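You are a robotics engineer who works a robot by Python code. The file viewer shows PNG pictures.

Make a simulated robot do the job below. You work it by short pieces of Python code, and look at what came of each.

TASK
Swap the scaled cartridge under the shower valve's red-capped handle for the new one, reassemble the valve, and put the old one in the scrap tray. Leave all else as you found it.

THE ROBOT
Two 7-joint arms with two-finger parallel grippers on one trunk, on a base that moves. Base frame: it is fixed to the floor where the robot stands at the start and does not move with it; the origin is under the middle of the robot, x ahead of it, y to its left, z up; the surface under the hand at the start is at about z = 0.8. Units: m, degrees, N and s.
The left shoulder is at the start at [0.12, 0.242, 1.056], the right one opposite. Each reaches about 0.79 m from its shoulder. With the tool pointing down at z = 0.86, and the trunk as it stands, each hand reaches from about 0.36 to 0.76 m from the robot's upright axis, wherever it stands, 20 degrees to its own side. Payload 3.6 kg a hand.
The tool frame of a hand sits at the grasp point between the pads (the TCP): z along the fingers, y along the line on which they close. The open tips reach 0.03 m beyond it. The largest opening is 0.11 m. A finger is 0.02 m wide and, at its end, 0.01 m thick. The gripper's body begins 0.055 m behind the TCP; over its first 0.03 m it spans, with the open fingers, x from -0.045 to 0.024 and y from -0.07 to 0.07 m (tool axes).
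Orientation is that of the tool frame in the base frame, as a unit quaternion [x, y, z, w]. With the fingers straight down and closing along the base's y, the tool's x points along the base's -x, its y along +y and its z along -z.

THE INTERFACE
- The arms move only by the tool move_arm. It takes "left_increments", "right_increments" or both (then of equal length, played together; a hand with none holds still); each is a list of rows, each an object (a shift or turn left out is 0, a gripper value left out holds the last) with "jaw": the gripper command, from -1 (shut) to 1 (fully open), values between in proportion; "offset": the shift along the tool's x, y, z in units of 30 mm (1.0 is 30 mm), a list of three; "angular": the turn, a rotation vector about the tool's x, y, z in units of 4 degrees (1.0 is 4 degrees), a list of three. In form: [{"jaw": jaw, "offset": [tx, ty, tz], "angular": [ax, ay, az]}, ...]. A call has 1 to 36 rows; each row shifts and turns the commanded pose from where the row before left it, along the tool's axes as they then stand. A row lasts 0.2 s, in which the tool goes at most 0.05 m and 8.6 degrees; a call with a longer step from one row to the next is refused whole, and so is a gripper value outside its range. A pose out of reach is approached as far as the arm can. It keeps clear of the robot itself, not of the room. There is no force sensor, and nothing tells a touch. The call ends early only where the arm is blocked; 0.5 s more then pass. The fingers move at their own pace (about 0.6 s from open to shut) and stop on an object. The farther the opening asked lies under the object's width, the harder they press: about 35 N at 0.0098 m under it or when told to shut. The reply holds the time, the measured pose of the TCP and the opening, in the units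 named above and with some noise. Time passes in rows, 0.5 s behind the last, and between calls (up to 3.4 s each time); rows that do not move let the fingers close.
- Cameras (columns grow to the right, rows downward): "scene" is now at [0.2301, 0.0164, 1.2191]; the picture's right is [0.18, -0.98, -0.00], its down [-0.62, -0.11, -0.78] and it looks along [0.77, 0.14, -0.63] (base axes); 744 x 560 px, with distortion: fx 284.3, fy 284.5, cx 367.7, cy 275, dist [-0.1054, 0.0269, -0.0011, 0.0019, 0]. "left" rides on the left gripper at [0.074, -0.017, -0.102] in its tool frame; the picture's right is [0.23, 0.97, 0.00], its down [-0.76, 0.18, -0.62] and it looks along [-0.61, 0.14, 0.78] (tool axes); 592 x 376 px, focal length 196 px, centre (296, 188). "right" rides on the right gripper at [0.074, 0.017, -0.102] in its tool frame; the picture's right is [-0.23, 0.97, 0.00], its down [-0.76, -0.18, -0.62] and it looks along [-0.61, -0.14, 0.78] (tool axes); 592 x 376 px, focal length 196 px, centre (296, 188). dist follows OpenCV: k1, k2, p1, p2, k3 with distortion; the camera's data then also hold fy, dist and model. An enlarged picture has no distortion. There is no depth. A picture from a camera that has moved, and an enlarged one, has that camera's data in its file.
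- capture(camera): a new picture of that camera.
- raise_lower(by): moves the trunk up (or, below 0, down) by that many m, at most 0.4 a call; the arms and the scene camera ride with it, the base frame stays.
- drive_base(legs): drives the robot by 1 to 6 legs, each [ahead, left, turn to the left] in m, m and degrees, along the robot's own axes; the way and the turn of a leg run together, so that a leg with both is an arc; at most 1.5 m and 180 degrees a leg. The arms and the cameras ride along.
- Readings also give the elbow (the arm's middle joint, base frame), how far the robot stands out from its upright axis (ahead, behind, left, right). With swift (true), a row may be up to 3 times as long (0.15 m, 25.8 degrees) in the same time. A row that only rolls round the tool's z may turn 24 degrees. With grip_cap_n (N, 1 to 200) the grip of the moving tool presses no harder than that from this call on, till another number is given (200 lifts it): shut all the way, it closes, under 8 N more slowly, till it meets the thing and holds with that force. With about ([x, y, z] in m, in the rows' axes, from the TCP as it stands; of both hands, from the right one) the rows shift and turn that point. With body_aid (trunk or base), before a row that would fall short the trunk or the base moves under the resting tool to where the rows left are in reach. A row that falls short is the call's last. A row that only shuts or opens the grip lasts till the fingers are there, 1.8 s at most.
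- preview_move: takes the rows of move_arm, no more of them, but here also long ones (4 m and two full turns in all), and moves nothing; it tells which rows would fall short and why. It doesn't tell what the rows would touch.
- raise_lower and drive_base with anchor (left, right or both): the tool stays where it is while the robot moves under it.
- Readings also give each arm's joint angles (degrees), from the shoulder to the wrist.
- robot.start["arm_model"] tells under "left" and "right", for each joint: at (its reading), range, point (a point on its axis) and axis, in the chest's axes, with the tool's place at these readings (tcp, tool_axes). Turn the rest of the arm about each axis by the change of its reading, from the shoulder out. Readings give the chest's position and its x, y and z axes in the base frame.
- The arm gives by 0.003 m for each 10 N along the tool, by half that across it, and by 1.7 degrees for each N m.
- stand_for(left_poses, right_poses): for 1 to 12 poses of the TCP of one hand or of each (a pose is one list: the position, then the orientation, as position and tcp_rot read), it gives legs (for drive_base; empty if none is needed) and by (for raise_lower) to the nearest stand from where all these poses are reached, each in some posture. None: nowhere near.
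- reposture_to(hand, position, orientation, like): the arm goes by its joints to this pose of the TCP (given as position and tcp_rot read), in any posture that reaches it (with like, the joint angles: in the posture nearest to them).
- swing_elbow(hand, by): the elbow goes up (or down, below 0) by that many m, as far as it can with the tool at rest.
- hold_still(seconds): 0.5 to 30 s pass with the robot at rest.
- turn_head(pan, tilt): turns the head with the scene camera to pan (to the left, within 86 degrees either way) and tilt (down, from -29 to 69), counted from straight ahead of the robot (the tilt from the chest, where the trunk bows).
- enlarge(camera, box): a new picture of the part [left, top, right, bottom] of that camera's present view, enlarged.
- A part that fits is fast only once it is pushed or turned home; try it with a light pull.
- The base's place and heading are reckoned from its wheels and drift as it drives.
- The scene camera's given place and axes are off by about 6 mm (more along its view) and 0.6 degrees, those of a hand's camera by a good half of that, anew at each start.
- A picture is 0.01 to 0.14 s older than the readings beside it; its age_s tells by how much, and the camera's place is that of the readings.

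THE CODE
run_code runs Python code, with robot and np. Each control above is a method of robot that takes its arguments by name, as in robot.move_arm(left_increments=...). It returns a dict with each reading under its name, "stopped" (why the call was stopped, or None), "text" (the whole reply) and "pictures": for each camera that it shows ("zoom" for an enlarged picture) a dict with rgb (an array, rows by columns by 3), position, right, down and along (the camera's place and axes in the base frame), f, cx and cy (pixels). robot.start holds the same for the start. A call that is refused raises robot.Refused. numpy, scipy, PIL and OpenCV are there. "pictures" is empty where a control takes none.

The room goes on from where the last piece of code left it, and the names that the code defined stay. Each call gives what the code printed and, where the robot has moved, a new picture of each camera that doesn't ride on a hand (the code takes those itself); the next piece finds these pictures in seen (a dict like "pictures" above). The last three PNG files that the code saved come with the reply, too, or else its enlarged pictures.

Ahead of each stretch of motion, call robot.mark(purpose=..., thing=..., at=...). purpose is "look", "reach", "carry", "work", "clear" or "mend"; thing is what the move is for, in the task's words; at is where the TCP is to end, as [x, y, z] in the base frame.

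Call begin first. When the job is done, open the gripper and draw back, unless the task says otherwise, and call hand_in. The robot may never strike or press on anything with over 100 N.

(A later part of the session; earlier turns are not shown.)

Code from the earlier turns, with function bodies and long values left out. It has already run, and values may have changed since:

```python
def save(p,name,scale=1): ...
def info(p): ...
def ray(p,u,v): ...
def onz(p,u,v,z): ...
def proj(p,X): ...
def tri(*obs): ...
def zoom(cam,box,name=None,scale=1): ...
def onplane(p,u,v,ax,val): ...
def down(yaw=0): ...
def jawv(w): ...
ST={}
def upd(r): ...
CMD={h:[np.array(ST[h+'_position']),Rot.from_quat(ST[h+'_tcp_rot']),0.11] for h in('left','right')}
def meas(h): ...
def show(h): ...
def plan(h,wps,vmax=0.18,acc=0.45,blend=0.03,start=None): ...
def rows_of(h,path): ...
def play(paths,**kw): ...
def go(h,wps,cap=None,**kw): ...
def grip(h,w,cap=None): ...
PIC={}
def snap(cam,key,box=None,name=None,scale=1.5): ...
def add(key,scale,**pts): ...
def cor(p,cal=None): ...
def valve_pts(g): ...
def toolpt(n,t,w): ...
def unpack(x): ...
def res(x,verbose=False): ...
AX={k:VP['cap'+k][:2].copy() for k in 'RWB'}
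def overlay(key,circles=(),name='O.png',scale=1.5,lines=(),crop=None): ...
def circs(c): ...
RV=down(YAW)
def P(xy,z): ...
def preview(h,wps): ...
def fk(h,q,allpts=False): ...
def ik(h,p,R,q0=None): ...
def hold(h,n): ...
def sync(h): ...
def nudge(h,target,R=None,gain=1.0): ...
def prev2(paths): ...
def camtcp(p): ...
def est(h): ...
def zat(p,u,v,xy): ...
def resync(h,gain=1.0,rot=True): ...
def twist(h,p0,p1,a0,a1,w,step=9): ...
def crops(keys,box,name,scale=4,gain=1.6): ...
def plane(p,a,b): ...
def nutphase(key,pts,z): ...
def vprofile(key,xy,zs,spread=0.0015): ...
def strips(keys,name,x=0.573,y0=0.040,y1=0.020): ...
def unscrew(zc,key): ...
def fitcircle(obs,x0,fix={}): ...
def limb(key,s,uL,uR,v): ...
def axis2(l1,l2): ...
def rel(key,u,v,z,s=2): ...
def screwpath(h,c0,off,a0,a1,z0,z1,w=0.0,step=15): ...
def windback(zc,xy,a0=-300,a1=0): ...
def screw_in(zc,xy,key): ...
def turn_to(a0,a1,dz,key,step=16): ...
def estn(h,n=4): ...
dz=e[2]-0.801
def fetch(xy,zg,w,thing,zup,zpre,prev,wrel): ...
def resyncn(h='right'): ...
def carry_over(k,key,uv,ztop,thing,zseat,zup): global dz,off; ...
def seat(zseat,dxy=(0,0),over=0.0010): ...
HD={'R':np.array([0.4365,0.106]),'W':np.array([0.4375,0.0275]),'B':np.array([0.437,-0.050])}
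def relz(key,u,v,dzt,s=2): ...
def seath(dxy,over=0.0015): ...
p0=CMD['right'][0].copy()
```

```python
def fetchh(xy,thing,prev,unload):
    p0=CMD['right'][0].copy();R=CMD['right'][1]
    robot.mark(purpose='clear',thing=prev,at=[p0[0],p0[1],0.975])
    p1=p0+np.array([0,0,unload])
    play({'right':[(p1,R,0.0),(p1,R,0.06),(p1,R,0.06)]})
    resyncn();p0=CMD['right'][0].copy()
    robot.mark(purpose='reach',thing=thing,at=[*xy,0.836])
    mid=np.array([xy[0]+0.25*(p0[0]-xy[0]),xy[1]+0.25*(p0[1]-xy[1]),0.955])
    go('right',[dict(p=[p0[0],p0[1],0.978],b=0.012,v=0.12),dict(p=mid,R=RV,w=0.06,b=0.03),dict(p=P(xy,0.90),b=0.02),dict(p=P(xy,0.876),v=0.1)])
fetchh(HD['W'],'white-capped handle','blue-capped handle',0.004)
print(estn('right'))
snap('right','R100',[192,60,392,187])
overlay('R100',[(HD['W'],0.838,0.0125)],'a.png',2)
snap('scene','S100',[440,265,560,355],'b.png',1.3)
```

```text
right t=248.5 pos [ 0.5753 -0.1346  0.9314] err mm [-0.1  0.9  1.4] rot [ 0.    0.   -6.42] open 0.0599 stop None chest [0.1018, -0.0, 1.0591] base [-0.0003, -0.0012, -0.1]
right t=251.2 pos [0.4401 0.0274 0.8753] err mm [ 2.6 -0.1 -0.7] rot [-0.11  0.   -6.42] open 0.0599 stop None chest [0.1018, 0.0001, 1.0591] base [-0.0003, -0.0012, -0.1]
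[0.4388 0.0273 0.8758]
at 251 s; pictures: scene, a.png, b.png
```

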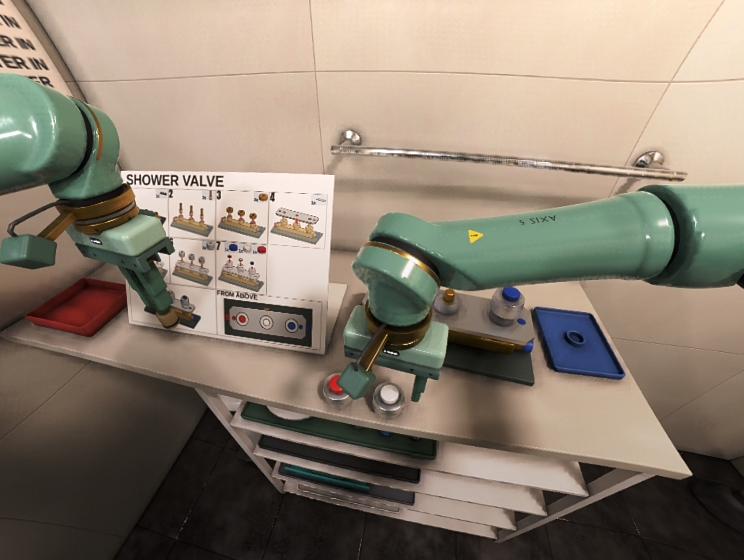

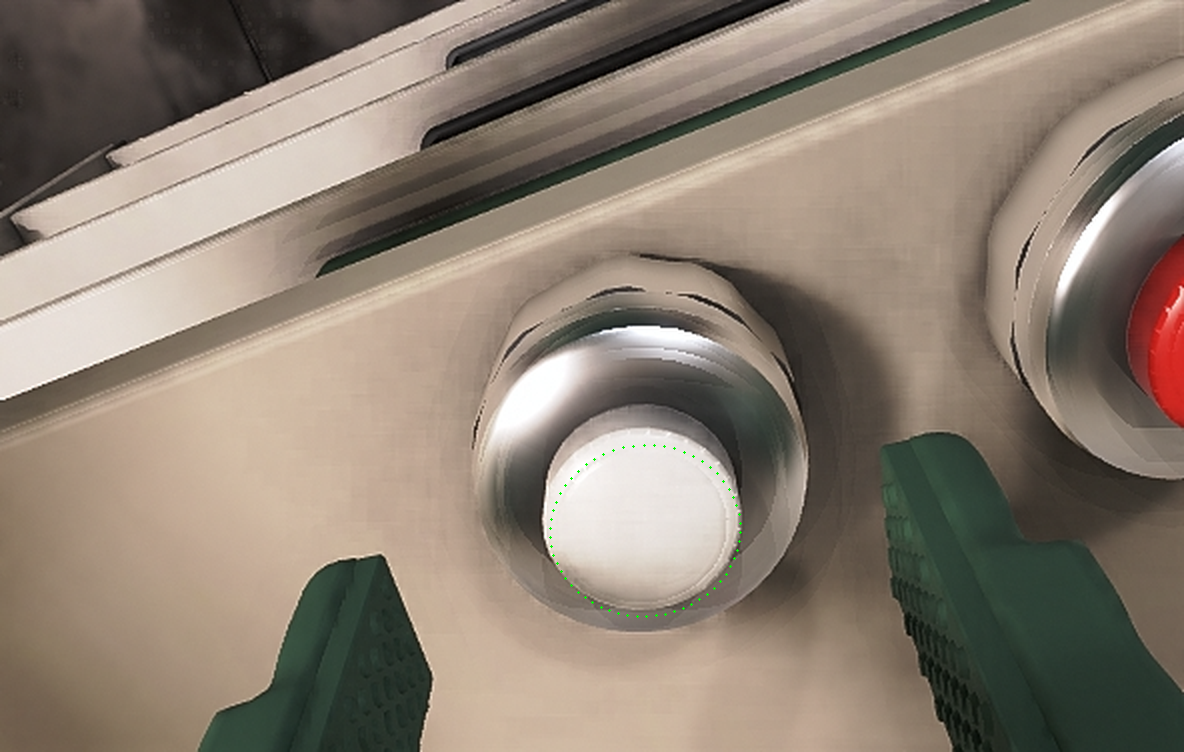

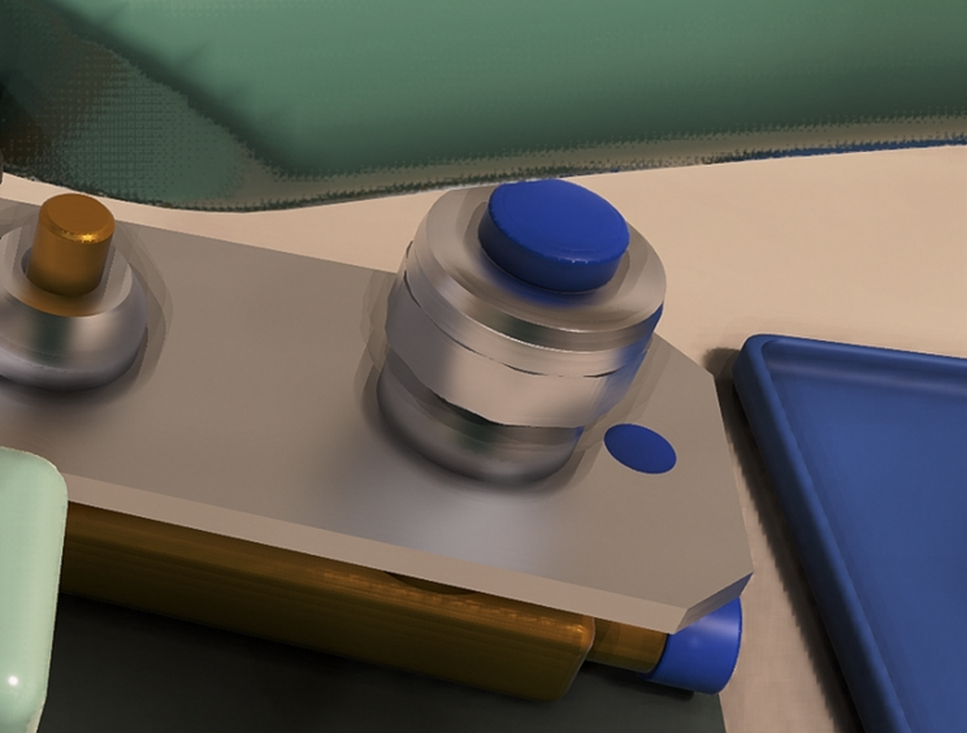

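```python
o=rel('R100',641,519,0.838);print(o*1000)
resyncn();tg=CMD['right'][0][:2]+o;print(tg)
go('right',[dict(p=P(tg,0.8358),R=RV,v=0.08)])
grip('right',0.0,cap=25)
print(estn('right'))
snap('right','R101',[192,100,392,227],'a.png',2)
```

```text
[-2.9613  0.5421]
[0.4358 0.0278]
right t=252.4 pos [0.4356 0.028  0.8341] err mm [-0.2  0.2 -1.7] rot [ 0.   -0.11 -6.42] open 0.0599 stop None chest [0.1017, -0.0, 1.0592] base [-0.0003, -0.0012, -0.1]
right t=253.2 pos [0.4354 0.0283 0.8342] err mm [-0.4  0.5 -1.6] rot [ 0.   -0.11 -6.42] open 0.0471 stop None chest [0.1016, -0.0, 1.0592] base [-0.0003, -0.0012, -0.1]
[0.4347 0.0282 0.8339]
at 253 s; pictures: scene, a.png
```

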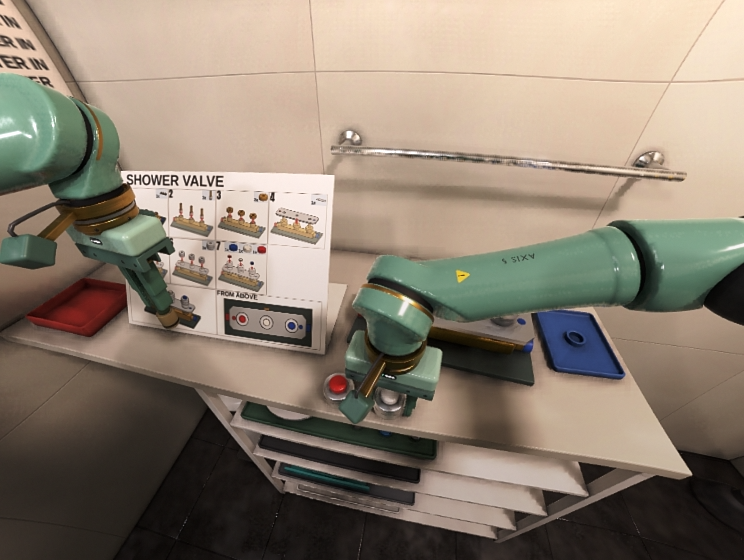

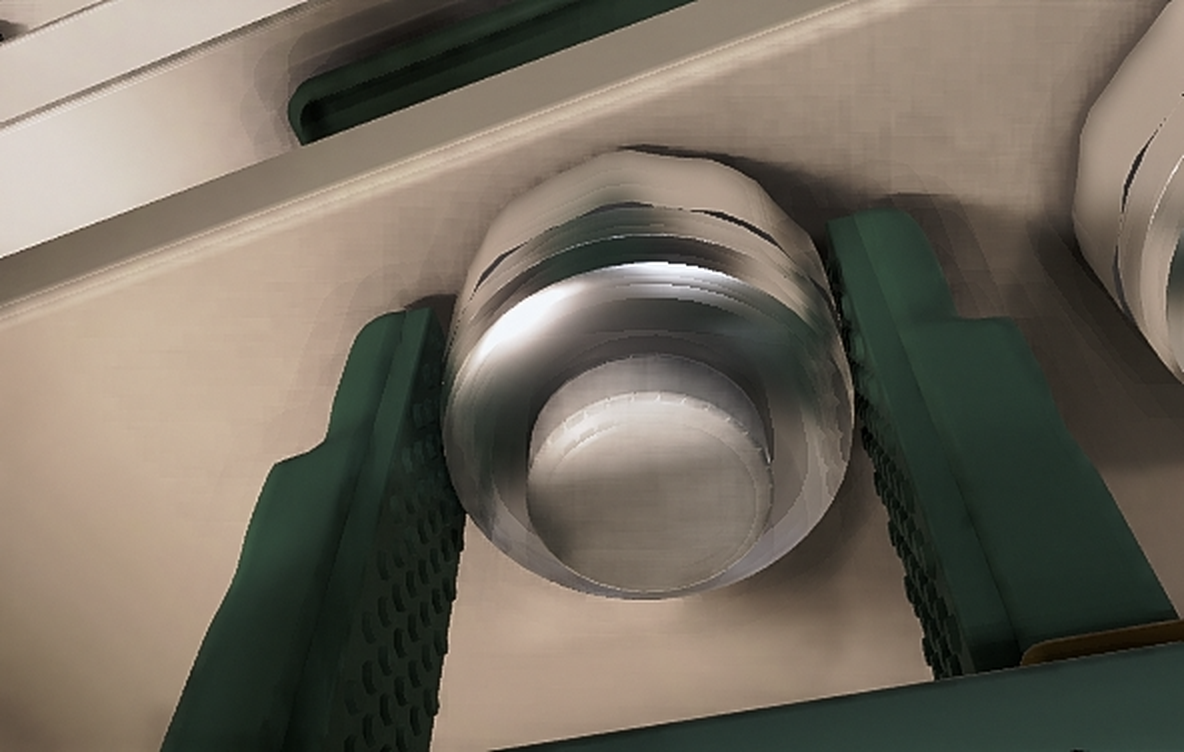

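```python
carry_over('W','R101',(650,492),0.838,'white-capped handle',0.897,0.966)
snap('right','R102',[192,80,392,207])
zb=estn('right')[2]-dz
overlay('R102',[(AX['W'],0.912,0.0065),(AX['W'],0.879,0.0195),(AX['W'],zb+0.037,0.0128),(AX['B'],0.9344,0.0128)],'a.png',2)
snap('scene','S102',[405,245,495,313])
overlay('S102',[(AX['W'],0.897,0.0145),(AX['W'],0.879,0.0195),(AX['W'],zb+0.037,0.0125),(AX['W'],zb,0.0225)],'b.png',1.3)
```

```text
offset mm [-0.7171 -0.0942] dz 0.032937038087864745
right t=256.0 pos [ 0.5859 -0.0478  0.9497] err mm [-0.8 -0.7 -0.2] rot [ 0.    0.   -6.42] open 0.047 stop None chest [0.1019, -0.0001, 1.0591] base [-0.0003, -0.0012, -0.1]
[ 0.5861 -0.0476  0.9505] [ 0.5867 -0.0471]
at 256 s; pictures: scene, a.png, b.png
```

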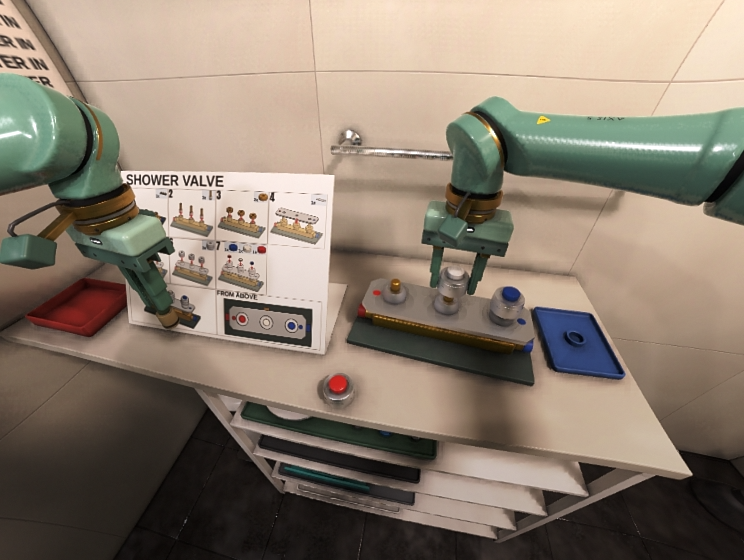

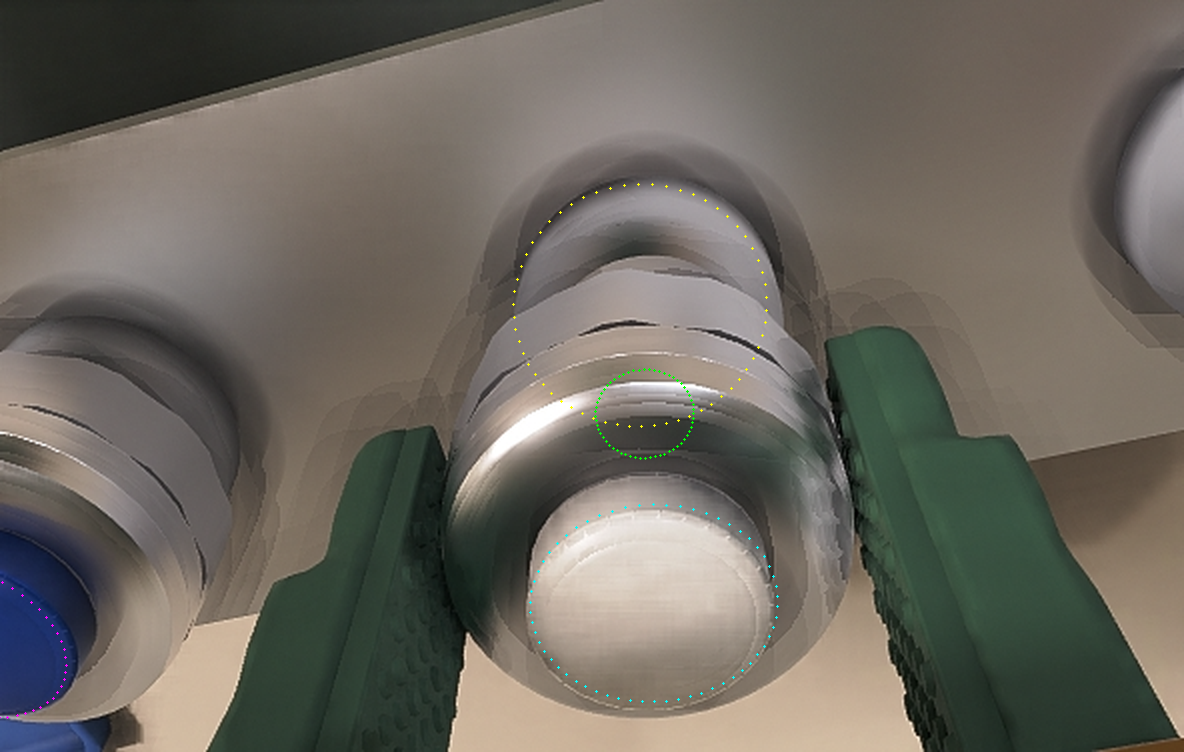

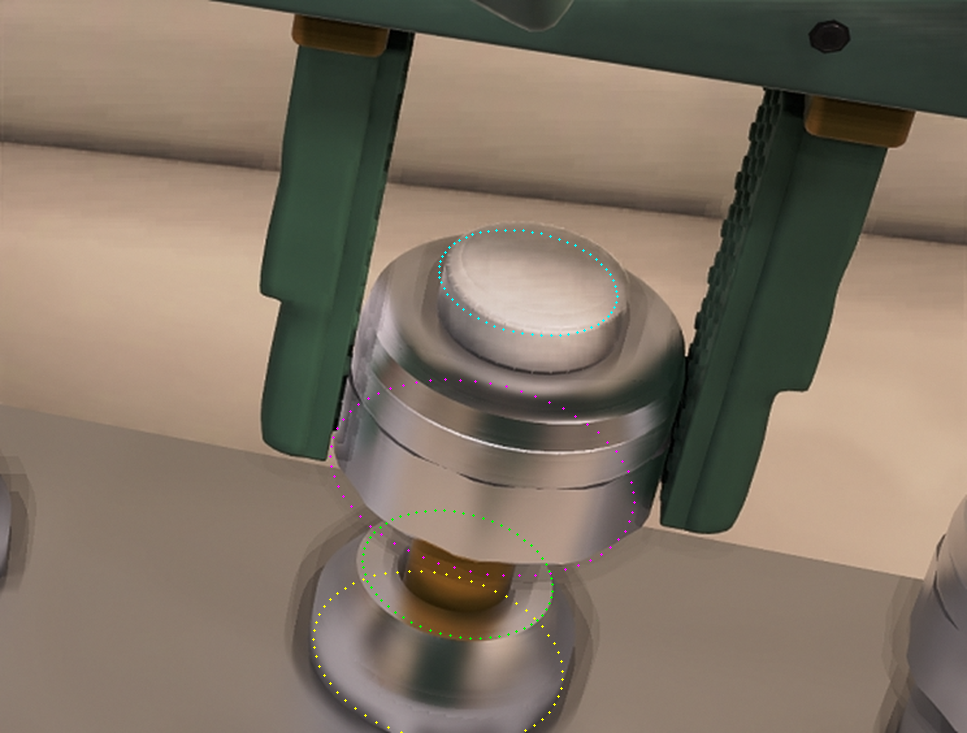

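```python
seath((0.0,0.0008),over=0.004)
snap('right','R103',[192,100,392,227],'a.png',1.5)
snap('scene','S103',[410,255,530,345],'b.png',1.3)
```

```text
right t=257.8 pos [ 0.5857 -0.0475  0.9307] err mm [-1.  -1.2  5.4] rot [ 0.    0.   -6.42] open 0.047 stop None chest [0.1014, 0.0001, 1.0599] base [-0.0003, -0.0012, -0.1]
[ 0.5858 -0.0475  0.931 ] expected seated z 0.9299370380878648 aimed 0.9259370380878648
at 258 s; pictures: scene, a.png, b.png
```

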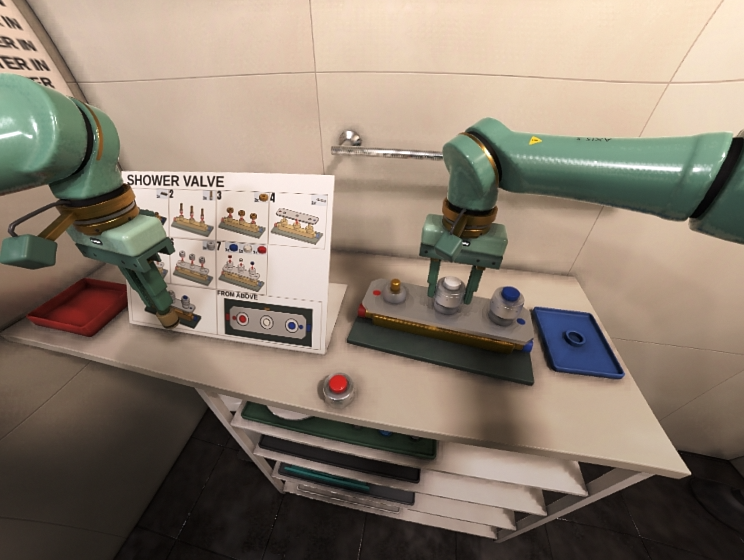

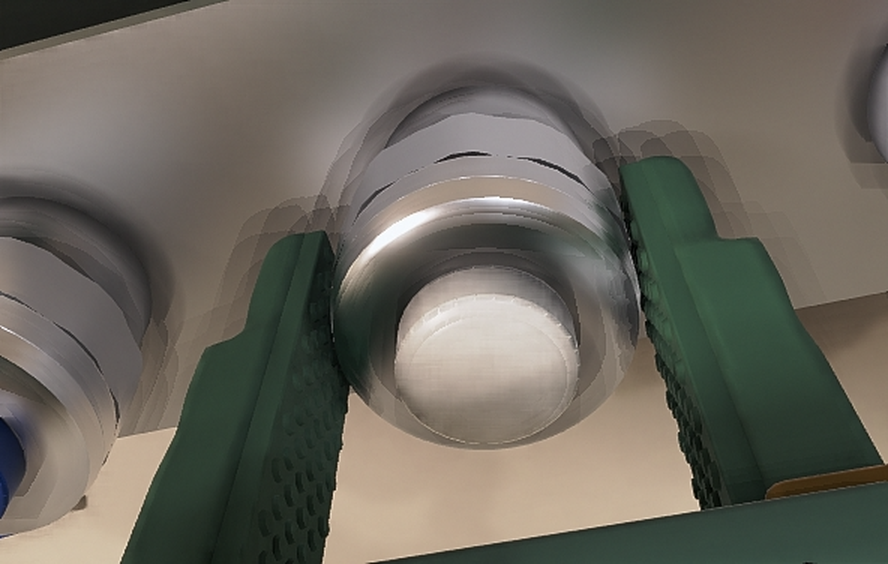

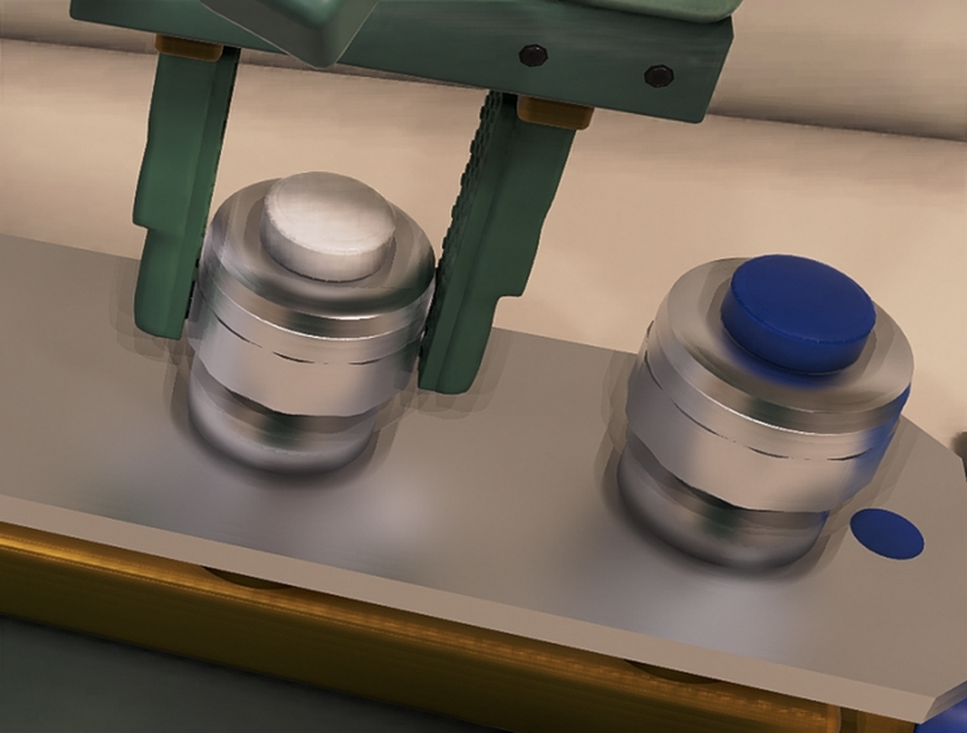

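```python
fetchh(HD['R']+np.array([0.0005,-0.0005]),'red-capped handle','white-capped handle',0.0045)
print(estn('right'))
snap('right','R104',[192,60,392,187])
overlay('R104',[(HD['R'],0.838,0.0128)],'a.png',2)
```

```text
right t=258.7 pos [ 0.5878 -0.0477  0.931 ] err mm [ 1.1 -1.4  1.2] rot [-0.11  0.   -6.42] open 0.0602 stop None chest [0.1016, -0.0015, 1.0603] base [-0.0002, -0.0012, -0.1]
right t=261.6 pos [0.4367 0.1061 0.8763] err mm [-0.3  0.6  0.3] rot [-0.11  0.   -6.54] open 0.0602 stop None chest [0.1013, -0.0001, 1.0634] base [-0.0003, -0.0012, -0.1]
[0.4368 0.1062 0.8758]
at 262 s; pictures: scene, a.png
```

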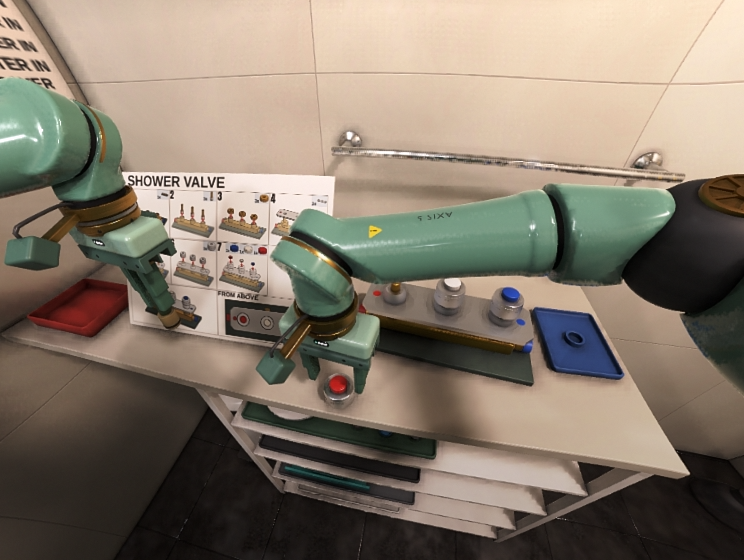

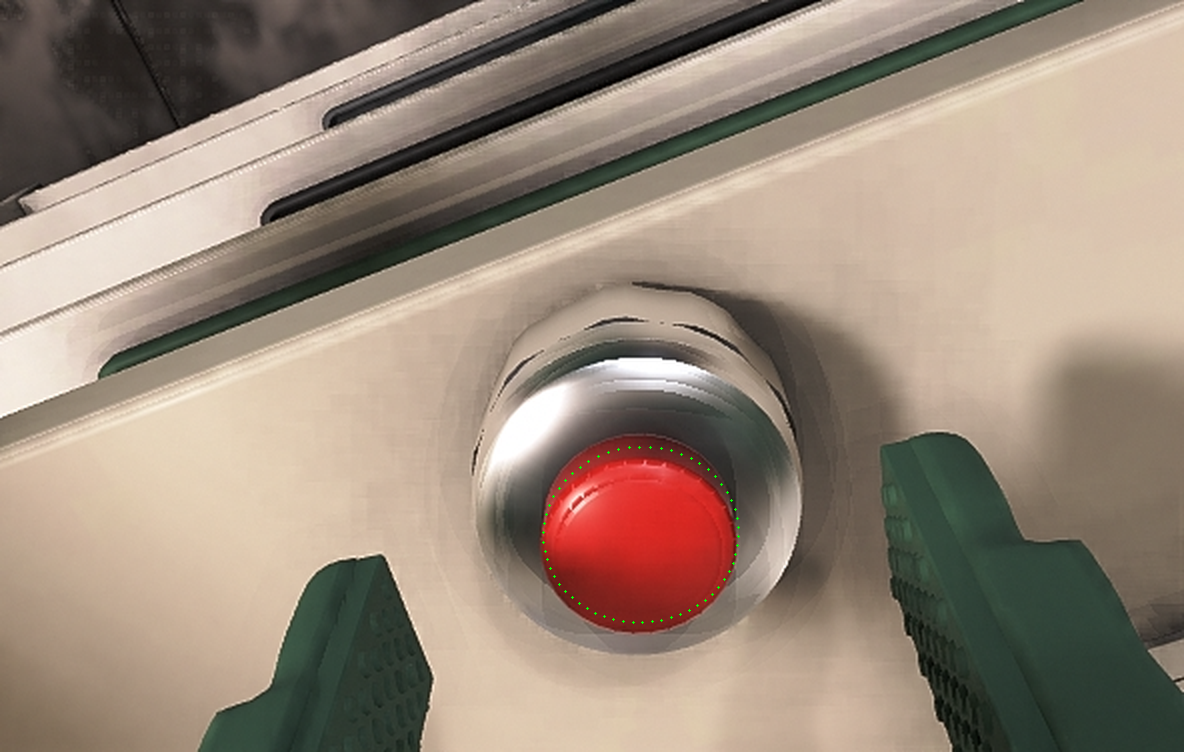

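```python
o=rel('R104',639,545,0.838);print(o*1000)
resyncn();tg=CMD['right'][0][:2]+o;print(tg)
go('right',[dict(p=P(tg,0.8358),R=RV,v=0.08)])
grip('right',0.0,cap=25)
print(estn('right'))
snap('right','R105',[192,100,392,227],'a.png',2)
```

```text
[ 0.4949 -0.88  ]
[0.4373 0.1053]
right t=262.7 pos [0.4376 0.1044 0.8365] err mm [ 0.3 -0.9  0.7] rot [-0.11  0.   -6.42] open 0.0602 stop None chest [0.1013, -0.0002, 1.0634] base [-0.0003, -0.0012, -0.1]
right t=264.1 pos [0.4375 0.1048 0.8364] err mm [ 0.2 -0.5  0.6] rot [ 0.   -0.23 -6.54] open 0.0469 stop None chest [0.1011, -0.0002, 1.0634] base [-0.0003, -0.0012, -0.1]
[0.4374 0.1046 0.836 ]
at 264 s; pictures: scene, a.png
```

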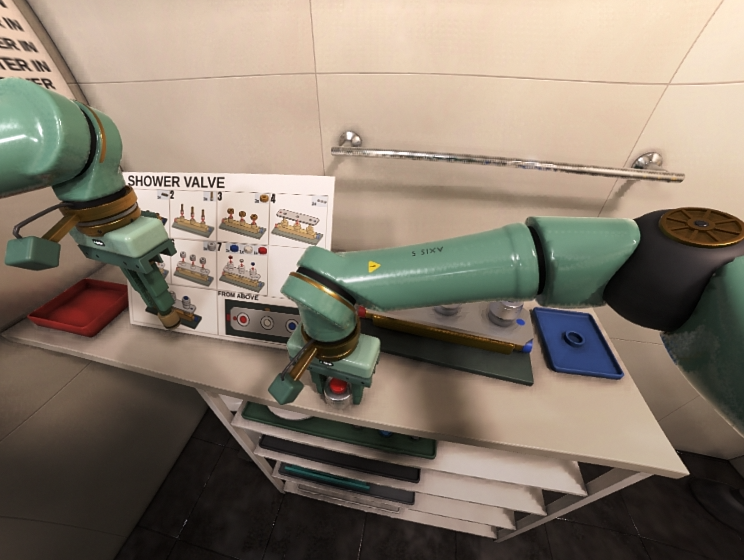

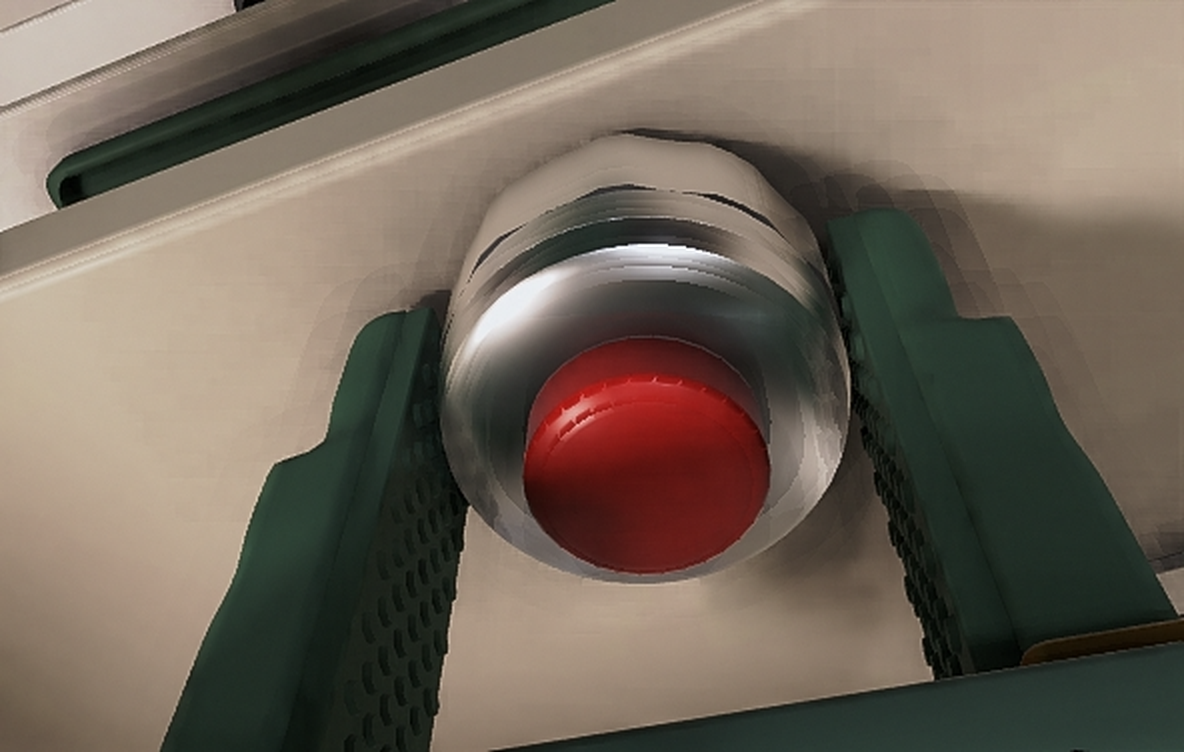

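```python
carry_over('R','R105',(647,473),0.838,'red-capped handle',0.897,0.968)
snap('right','R106',[192,80,392,207])
zb=estn('right')[2]-dz
overlay('R106',[(AX['R'],0.912,0.0065),(AX['R'],0.879,0.0195),(AX['R'],zb+0.037,0.0128),(AX['W'],0.9344,0.0128)],'a.png',2)
snap('scene','S106',[355,235,445,303])
overlay('S106',[(AX['R'],0.897,0.0145),(AX['R'],0.879,0.0195),(AX['R'],zb+0.037,0.0125),(AX['R'],zb,0.0225)],'b.png',1.3)
```

```text
offset mm [-1.6536 -0.0454] dz 0.03504594135439032
right t=267.0 pos [0.5999 0.0429 0.9535] err mm [1.8 0.4 1.5] rot [ 0.   -0.23 -6.54] open 0.0469 stop None chest [0.1015, -0.0001, 1.0634] base [-0.0003, -0.0012, -0.1]
[0.6    0.0431 0.9538] [0.5981 0.0425]
at 267 s; pictures: scene, a.png, b.png
```

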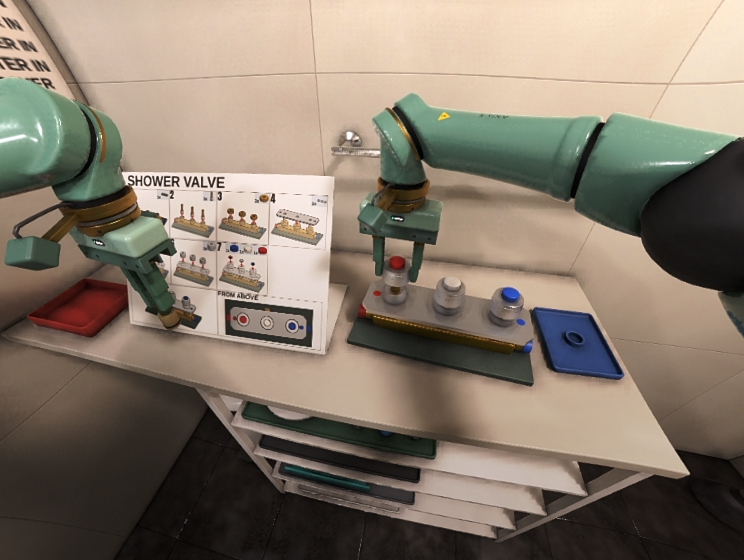

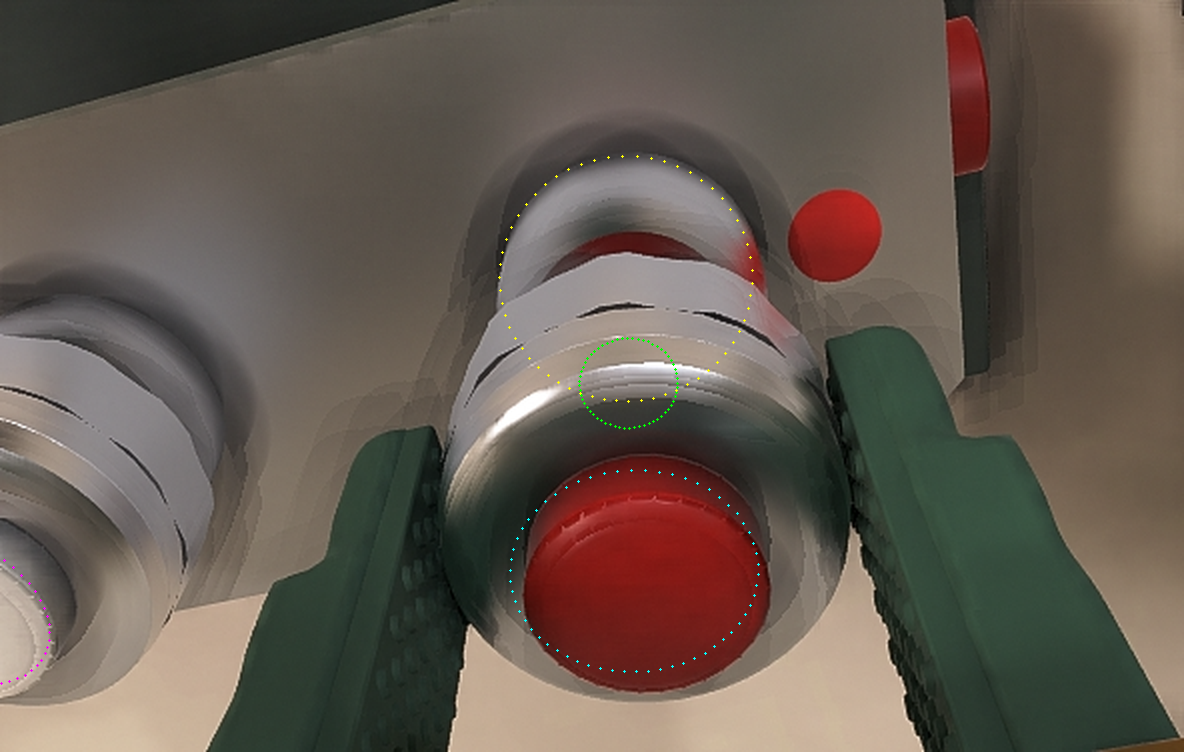

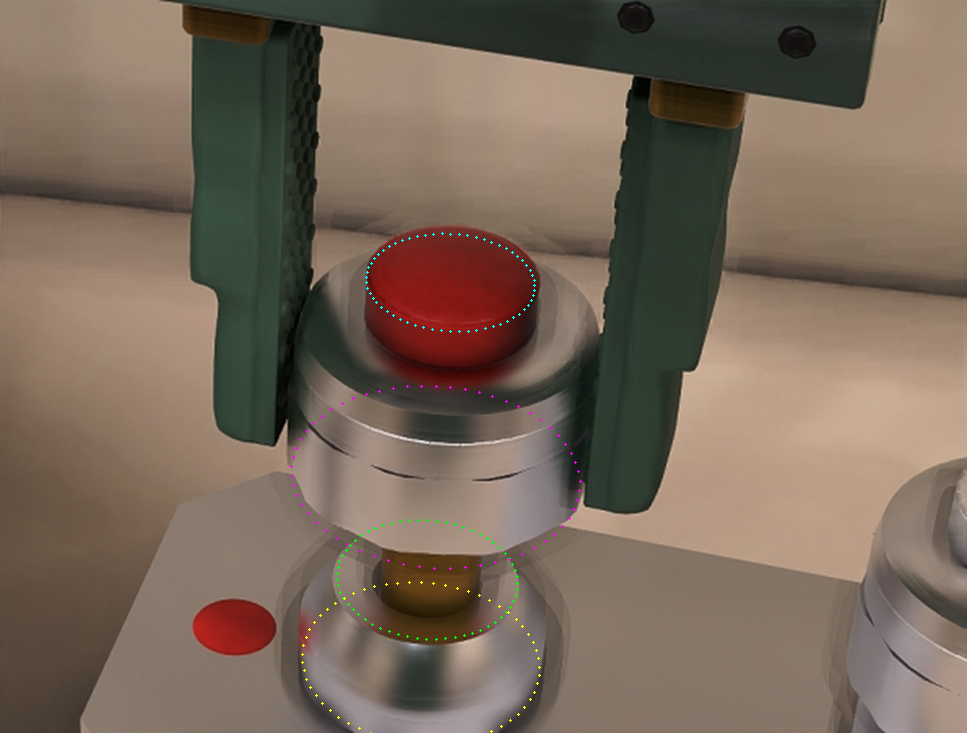

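```python
seath((-0.0018,-0.0008),over=0.004)
snap('right','R107',[192,100,392,227],'a.png',1.5)
snap('scene','S107',[350,250,470,340],'b.png',1.3)
save(PIC['ZS'],'c.png',1.3)
```

```text
right t=268.9 pos [0.5948 0.0413 0.9323] err mm [-1.5 -0.4  6. ] rot [ 0.11 -0.34 -6.42] open 0.0469 stop None chest [0.1008, -0.0001, 1.0637] base [-0.0003, -0.0012, -0.1]
[0.5953 0.0417 0.9317] expected seated z 0.9320459413543903 aimed 0.9280459413543903
at 269 s; pictures: scene, a.png, b.png, c.png
```

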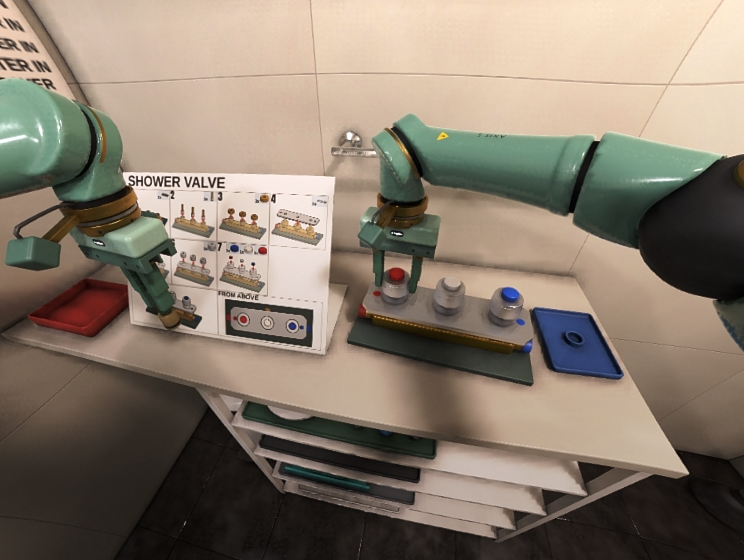

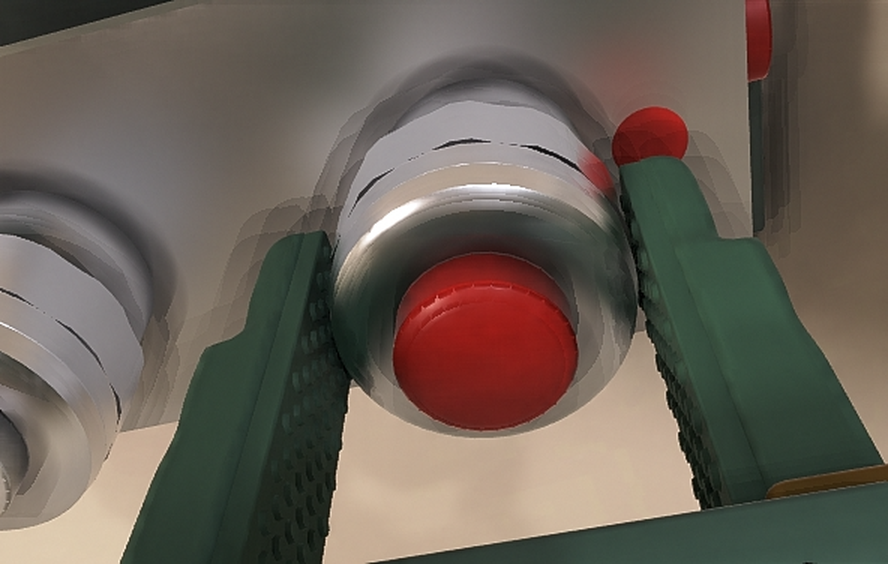

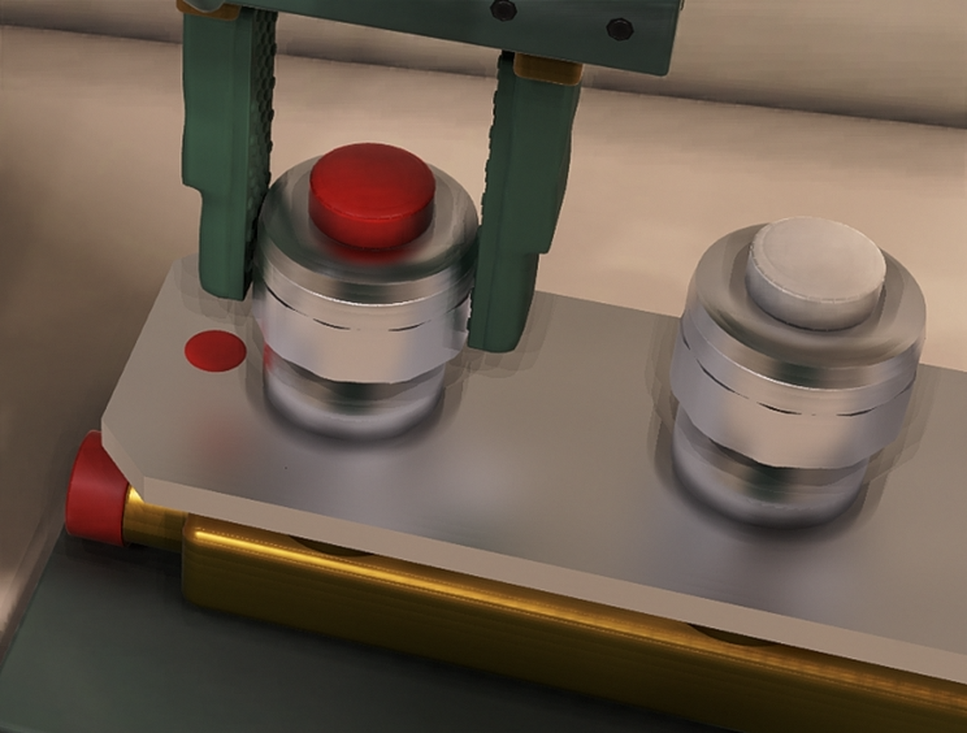

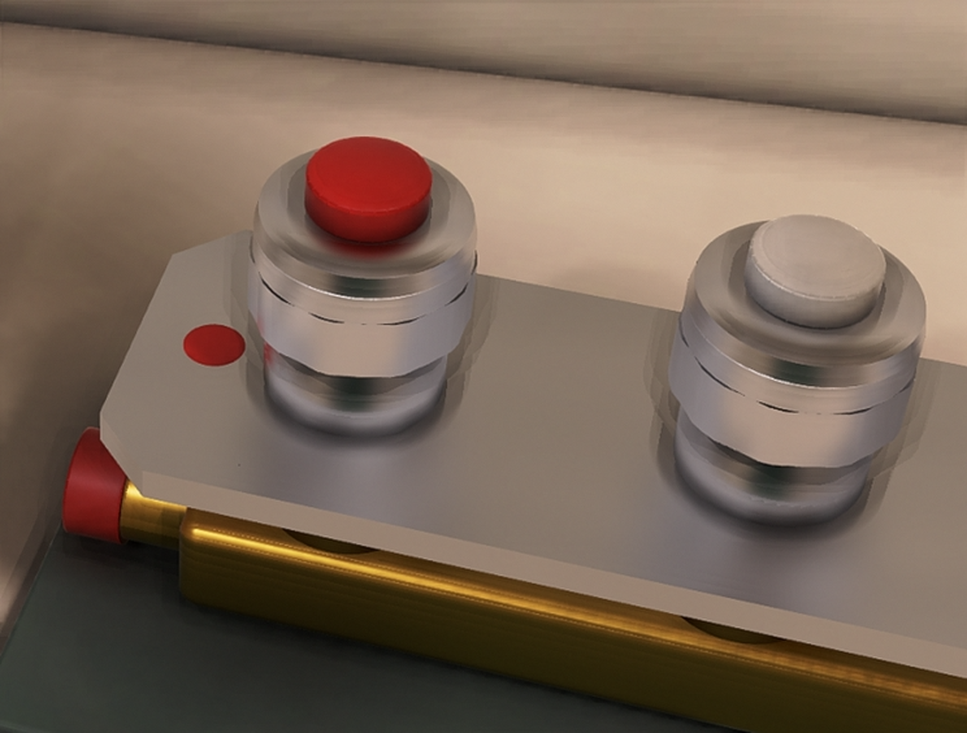

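```python
snap('scene','S108',[10,255,210,365],'a.png',1.6)
snap('left','L108',None,'b.png',2)
print(PIC['S108']['rgb'].shape, estn('left'), CMD['left'], {k:ST[k] for k in ST if 'left' in k})
```

```text
(564, 744, 3) [0.4386 0.3604 0.9798] [array([0.44, 0.36, 0.98]), Rotation.from_matrix(array([[-0.994 ,  0.1093,  0.    ],
                            [ 0.1093,  0.994 ,  0.    ],
                            [ 0.    ,  0.    , -1.    ]])), 0.0] {'left_position': [0.4388, 0.3601, 0.9808], 'left_tcp_rot': [0.055, 0.999, 0.002, -0.002], 'left_opening': 0.0152, 'left_joint angles': [142.1, 74.3, -108.9, 118.3, 148.9, -123.8, 80.6], 'left_elbow': [0.2145, 0.5353, 1.1167], 'trunk travel left (down, up)': [-0.175, 0.588], "left joints allow a turn about the tool's z of": [270.0, -100.0]}
at 269 s; pictures: a.png, b.png
```

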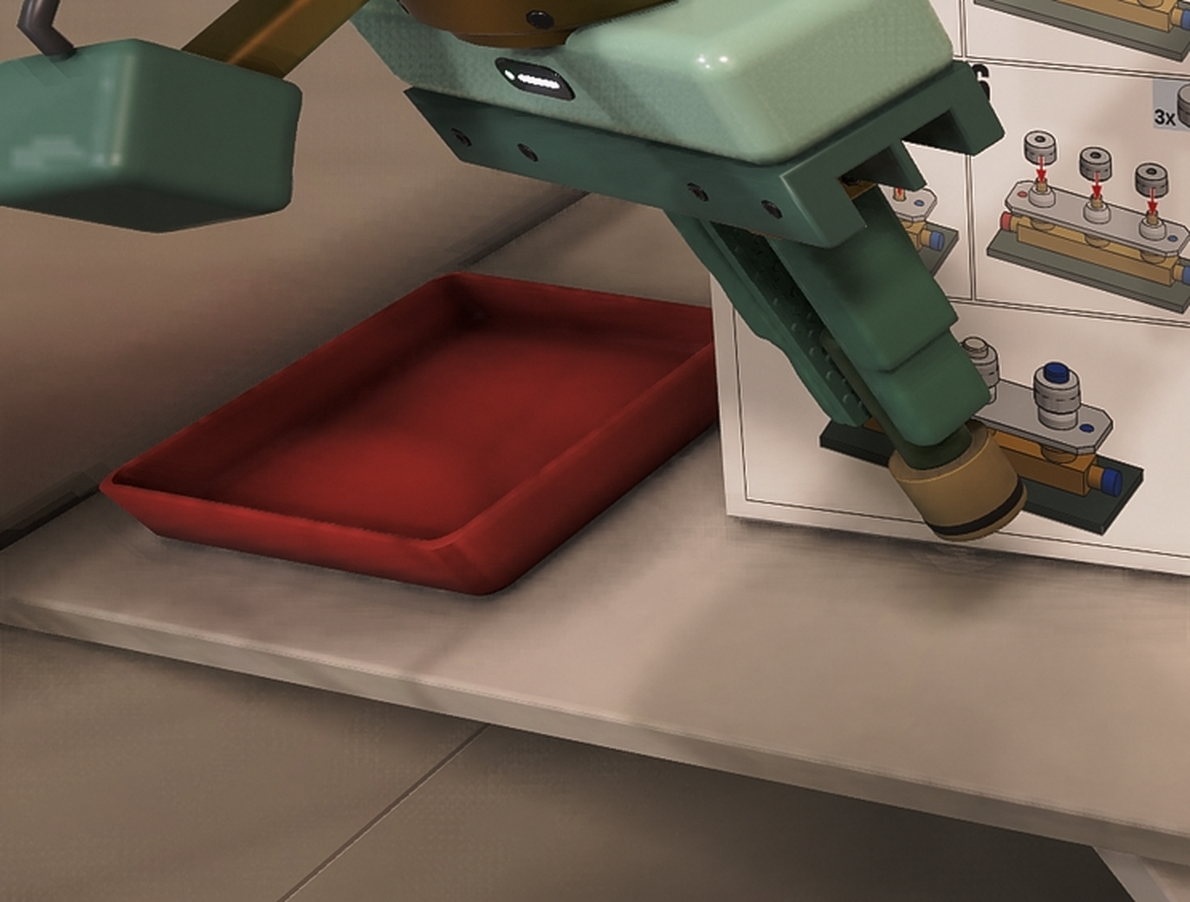

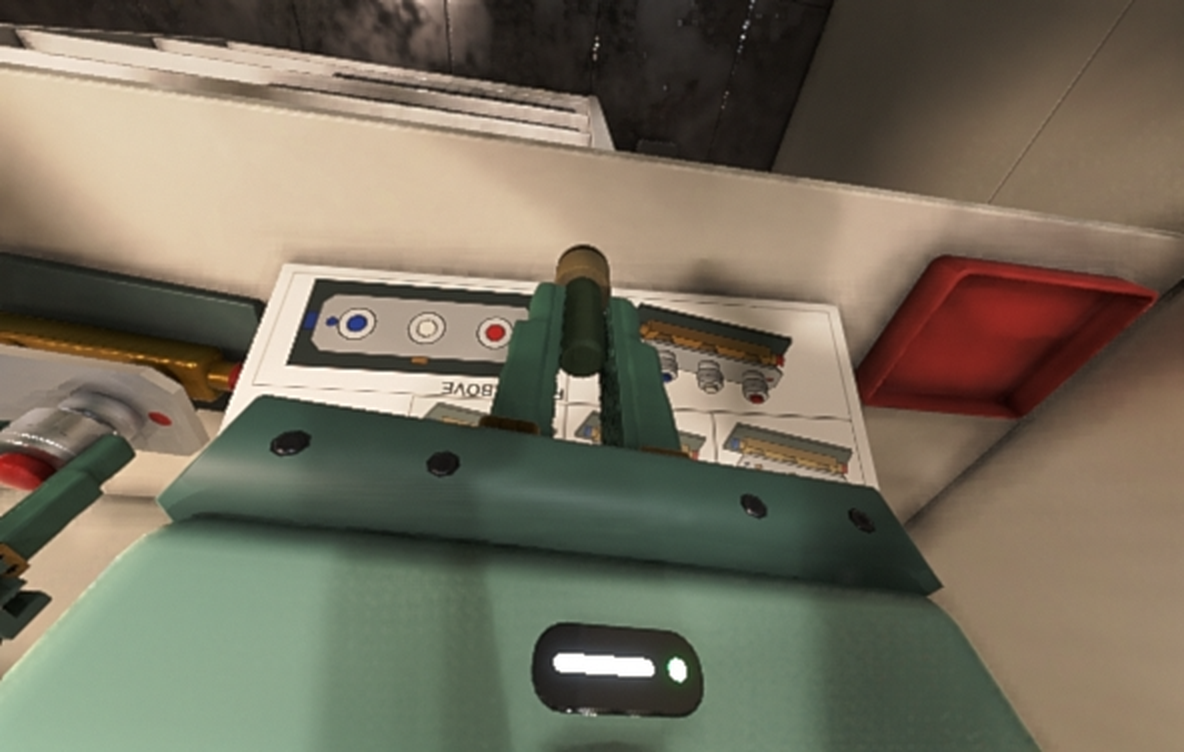

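```python
S=cor(PIC['S108']);L=cor(PIC['L108'])
def tri2(a,b):
    d1=onz(S,a[0]/1.6,a[1]/1.6,0.8)-S['position'];d2=onz(L,b[0]/2,b[1]/2,0.8)-L['position']
    d1/=np.linalg.norm(d1);d2/=np.linalg.norm(d2)
    t=np.linalg.lstsq(np.c_[d1,-d2],np.array(L['position'])-np.array(S['position']),rcond=None)[0]
    X1=S['position']+t[0]*d1;X2=L['position']+t[1]*d2
    return (X1+X2)/2,np.linalg.norm(X1-X2)
for n,a,b in [('NR',(443,545),(942,257)),('NL',(103,487),(1157,295)),('FL',(452,272),(1022,416)),('board',(727,515),(837,306))]:
    print(n,tri2(a,b))
for n,a in [('bNL',(157,535)),('bNR',(490,595)),('wall1',(0,548)),('wall2',(590,195)),('floor far',(470,320))]:
    print(n,onz(S,a[0]/1.6,a[1]/1.6,0.801))
for n,b in [('wall1',(905,525)),('wall2',(1184,255))]: print(n,onz(L,b[0]/2,b[1]/2,0.801))
print('FR',onz(L,860/2,403/2,0.83))
```

```text
NR (array([0.424 , 0.5637, 0.867 ]), np.float64(0.0027807619743643133))
NL (array([0.4426, 0.7714, 0.8304]), np.float64(0.0008541685998967101))
FL (array([0.554 , 0.7467, 0.8449]), np.float64(0.004327098263061585))
board (array([0.4885, 0.5657, 0.807 ]), np.float64(2.0806533440501526e-05))
bNL [0.4436 0.7788 0.801 ]
bNR [0.4438 0.6253 0.801 ]
wall1 [0.4276 0.8297 0.801 ]
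wall2 [0.6584 0.8267 0.801 ]
floor far [0.5684 0.7885 0.801 ]
wall1 [0.787  0.8257 0.801 ]
wall2 [0.4206 0.8064 0.801 ]
FR [0.5652 0.6162 0.83  ]
at 269 s; pictures: none, as the robot has not moved
```

```python
resyncn('left')
RT=down(25)
TG=np.array([0.505,0.695])
pl=plan('left',[dict(p=[0.475,0.62,0.975],R=down(18),b=0.05,v=0.22),dict(p=P(TG,0.95),R=RT,b=0.03,v=0.18),dict(p=P(TG,0.895),v=0.1)])
for q in pl: print(np.round(q[0],3),end=' ')
print(prev2({'left':pl+plan('left',[dict(p=P(TG,0.873))],start=pl[-1])}))
snap('scene','S109',[150,300,195,335],'a.png',1)
```

```text
[0.44  0.371 0.98 ] [0.444 0.4   0.979] [0.45  0.442 0.978] [0.456 0.485 0.978] [0.462 0.528 0.977] [0.468 0.57  0.976] [0.476 0.612 0.973] [0.485 0.645 0.966] [0.498 0.676 0.956] [0.503 0.691 0.942] [0.505 0.695 0.926] [0.505 0.695 0.906] [0.505 0.695 0.895] 15 every row is in reach
True
at 269 s; pictures: scene, a.png
```

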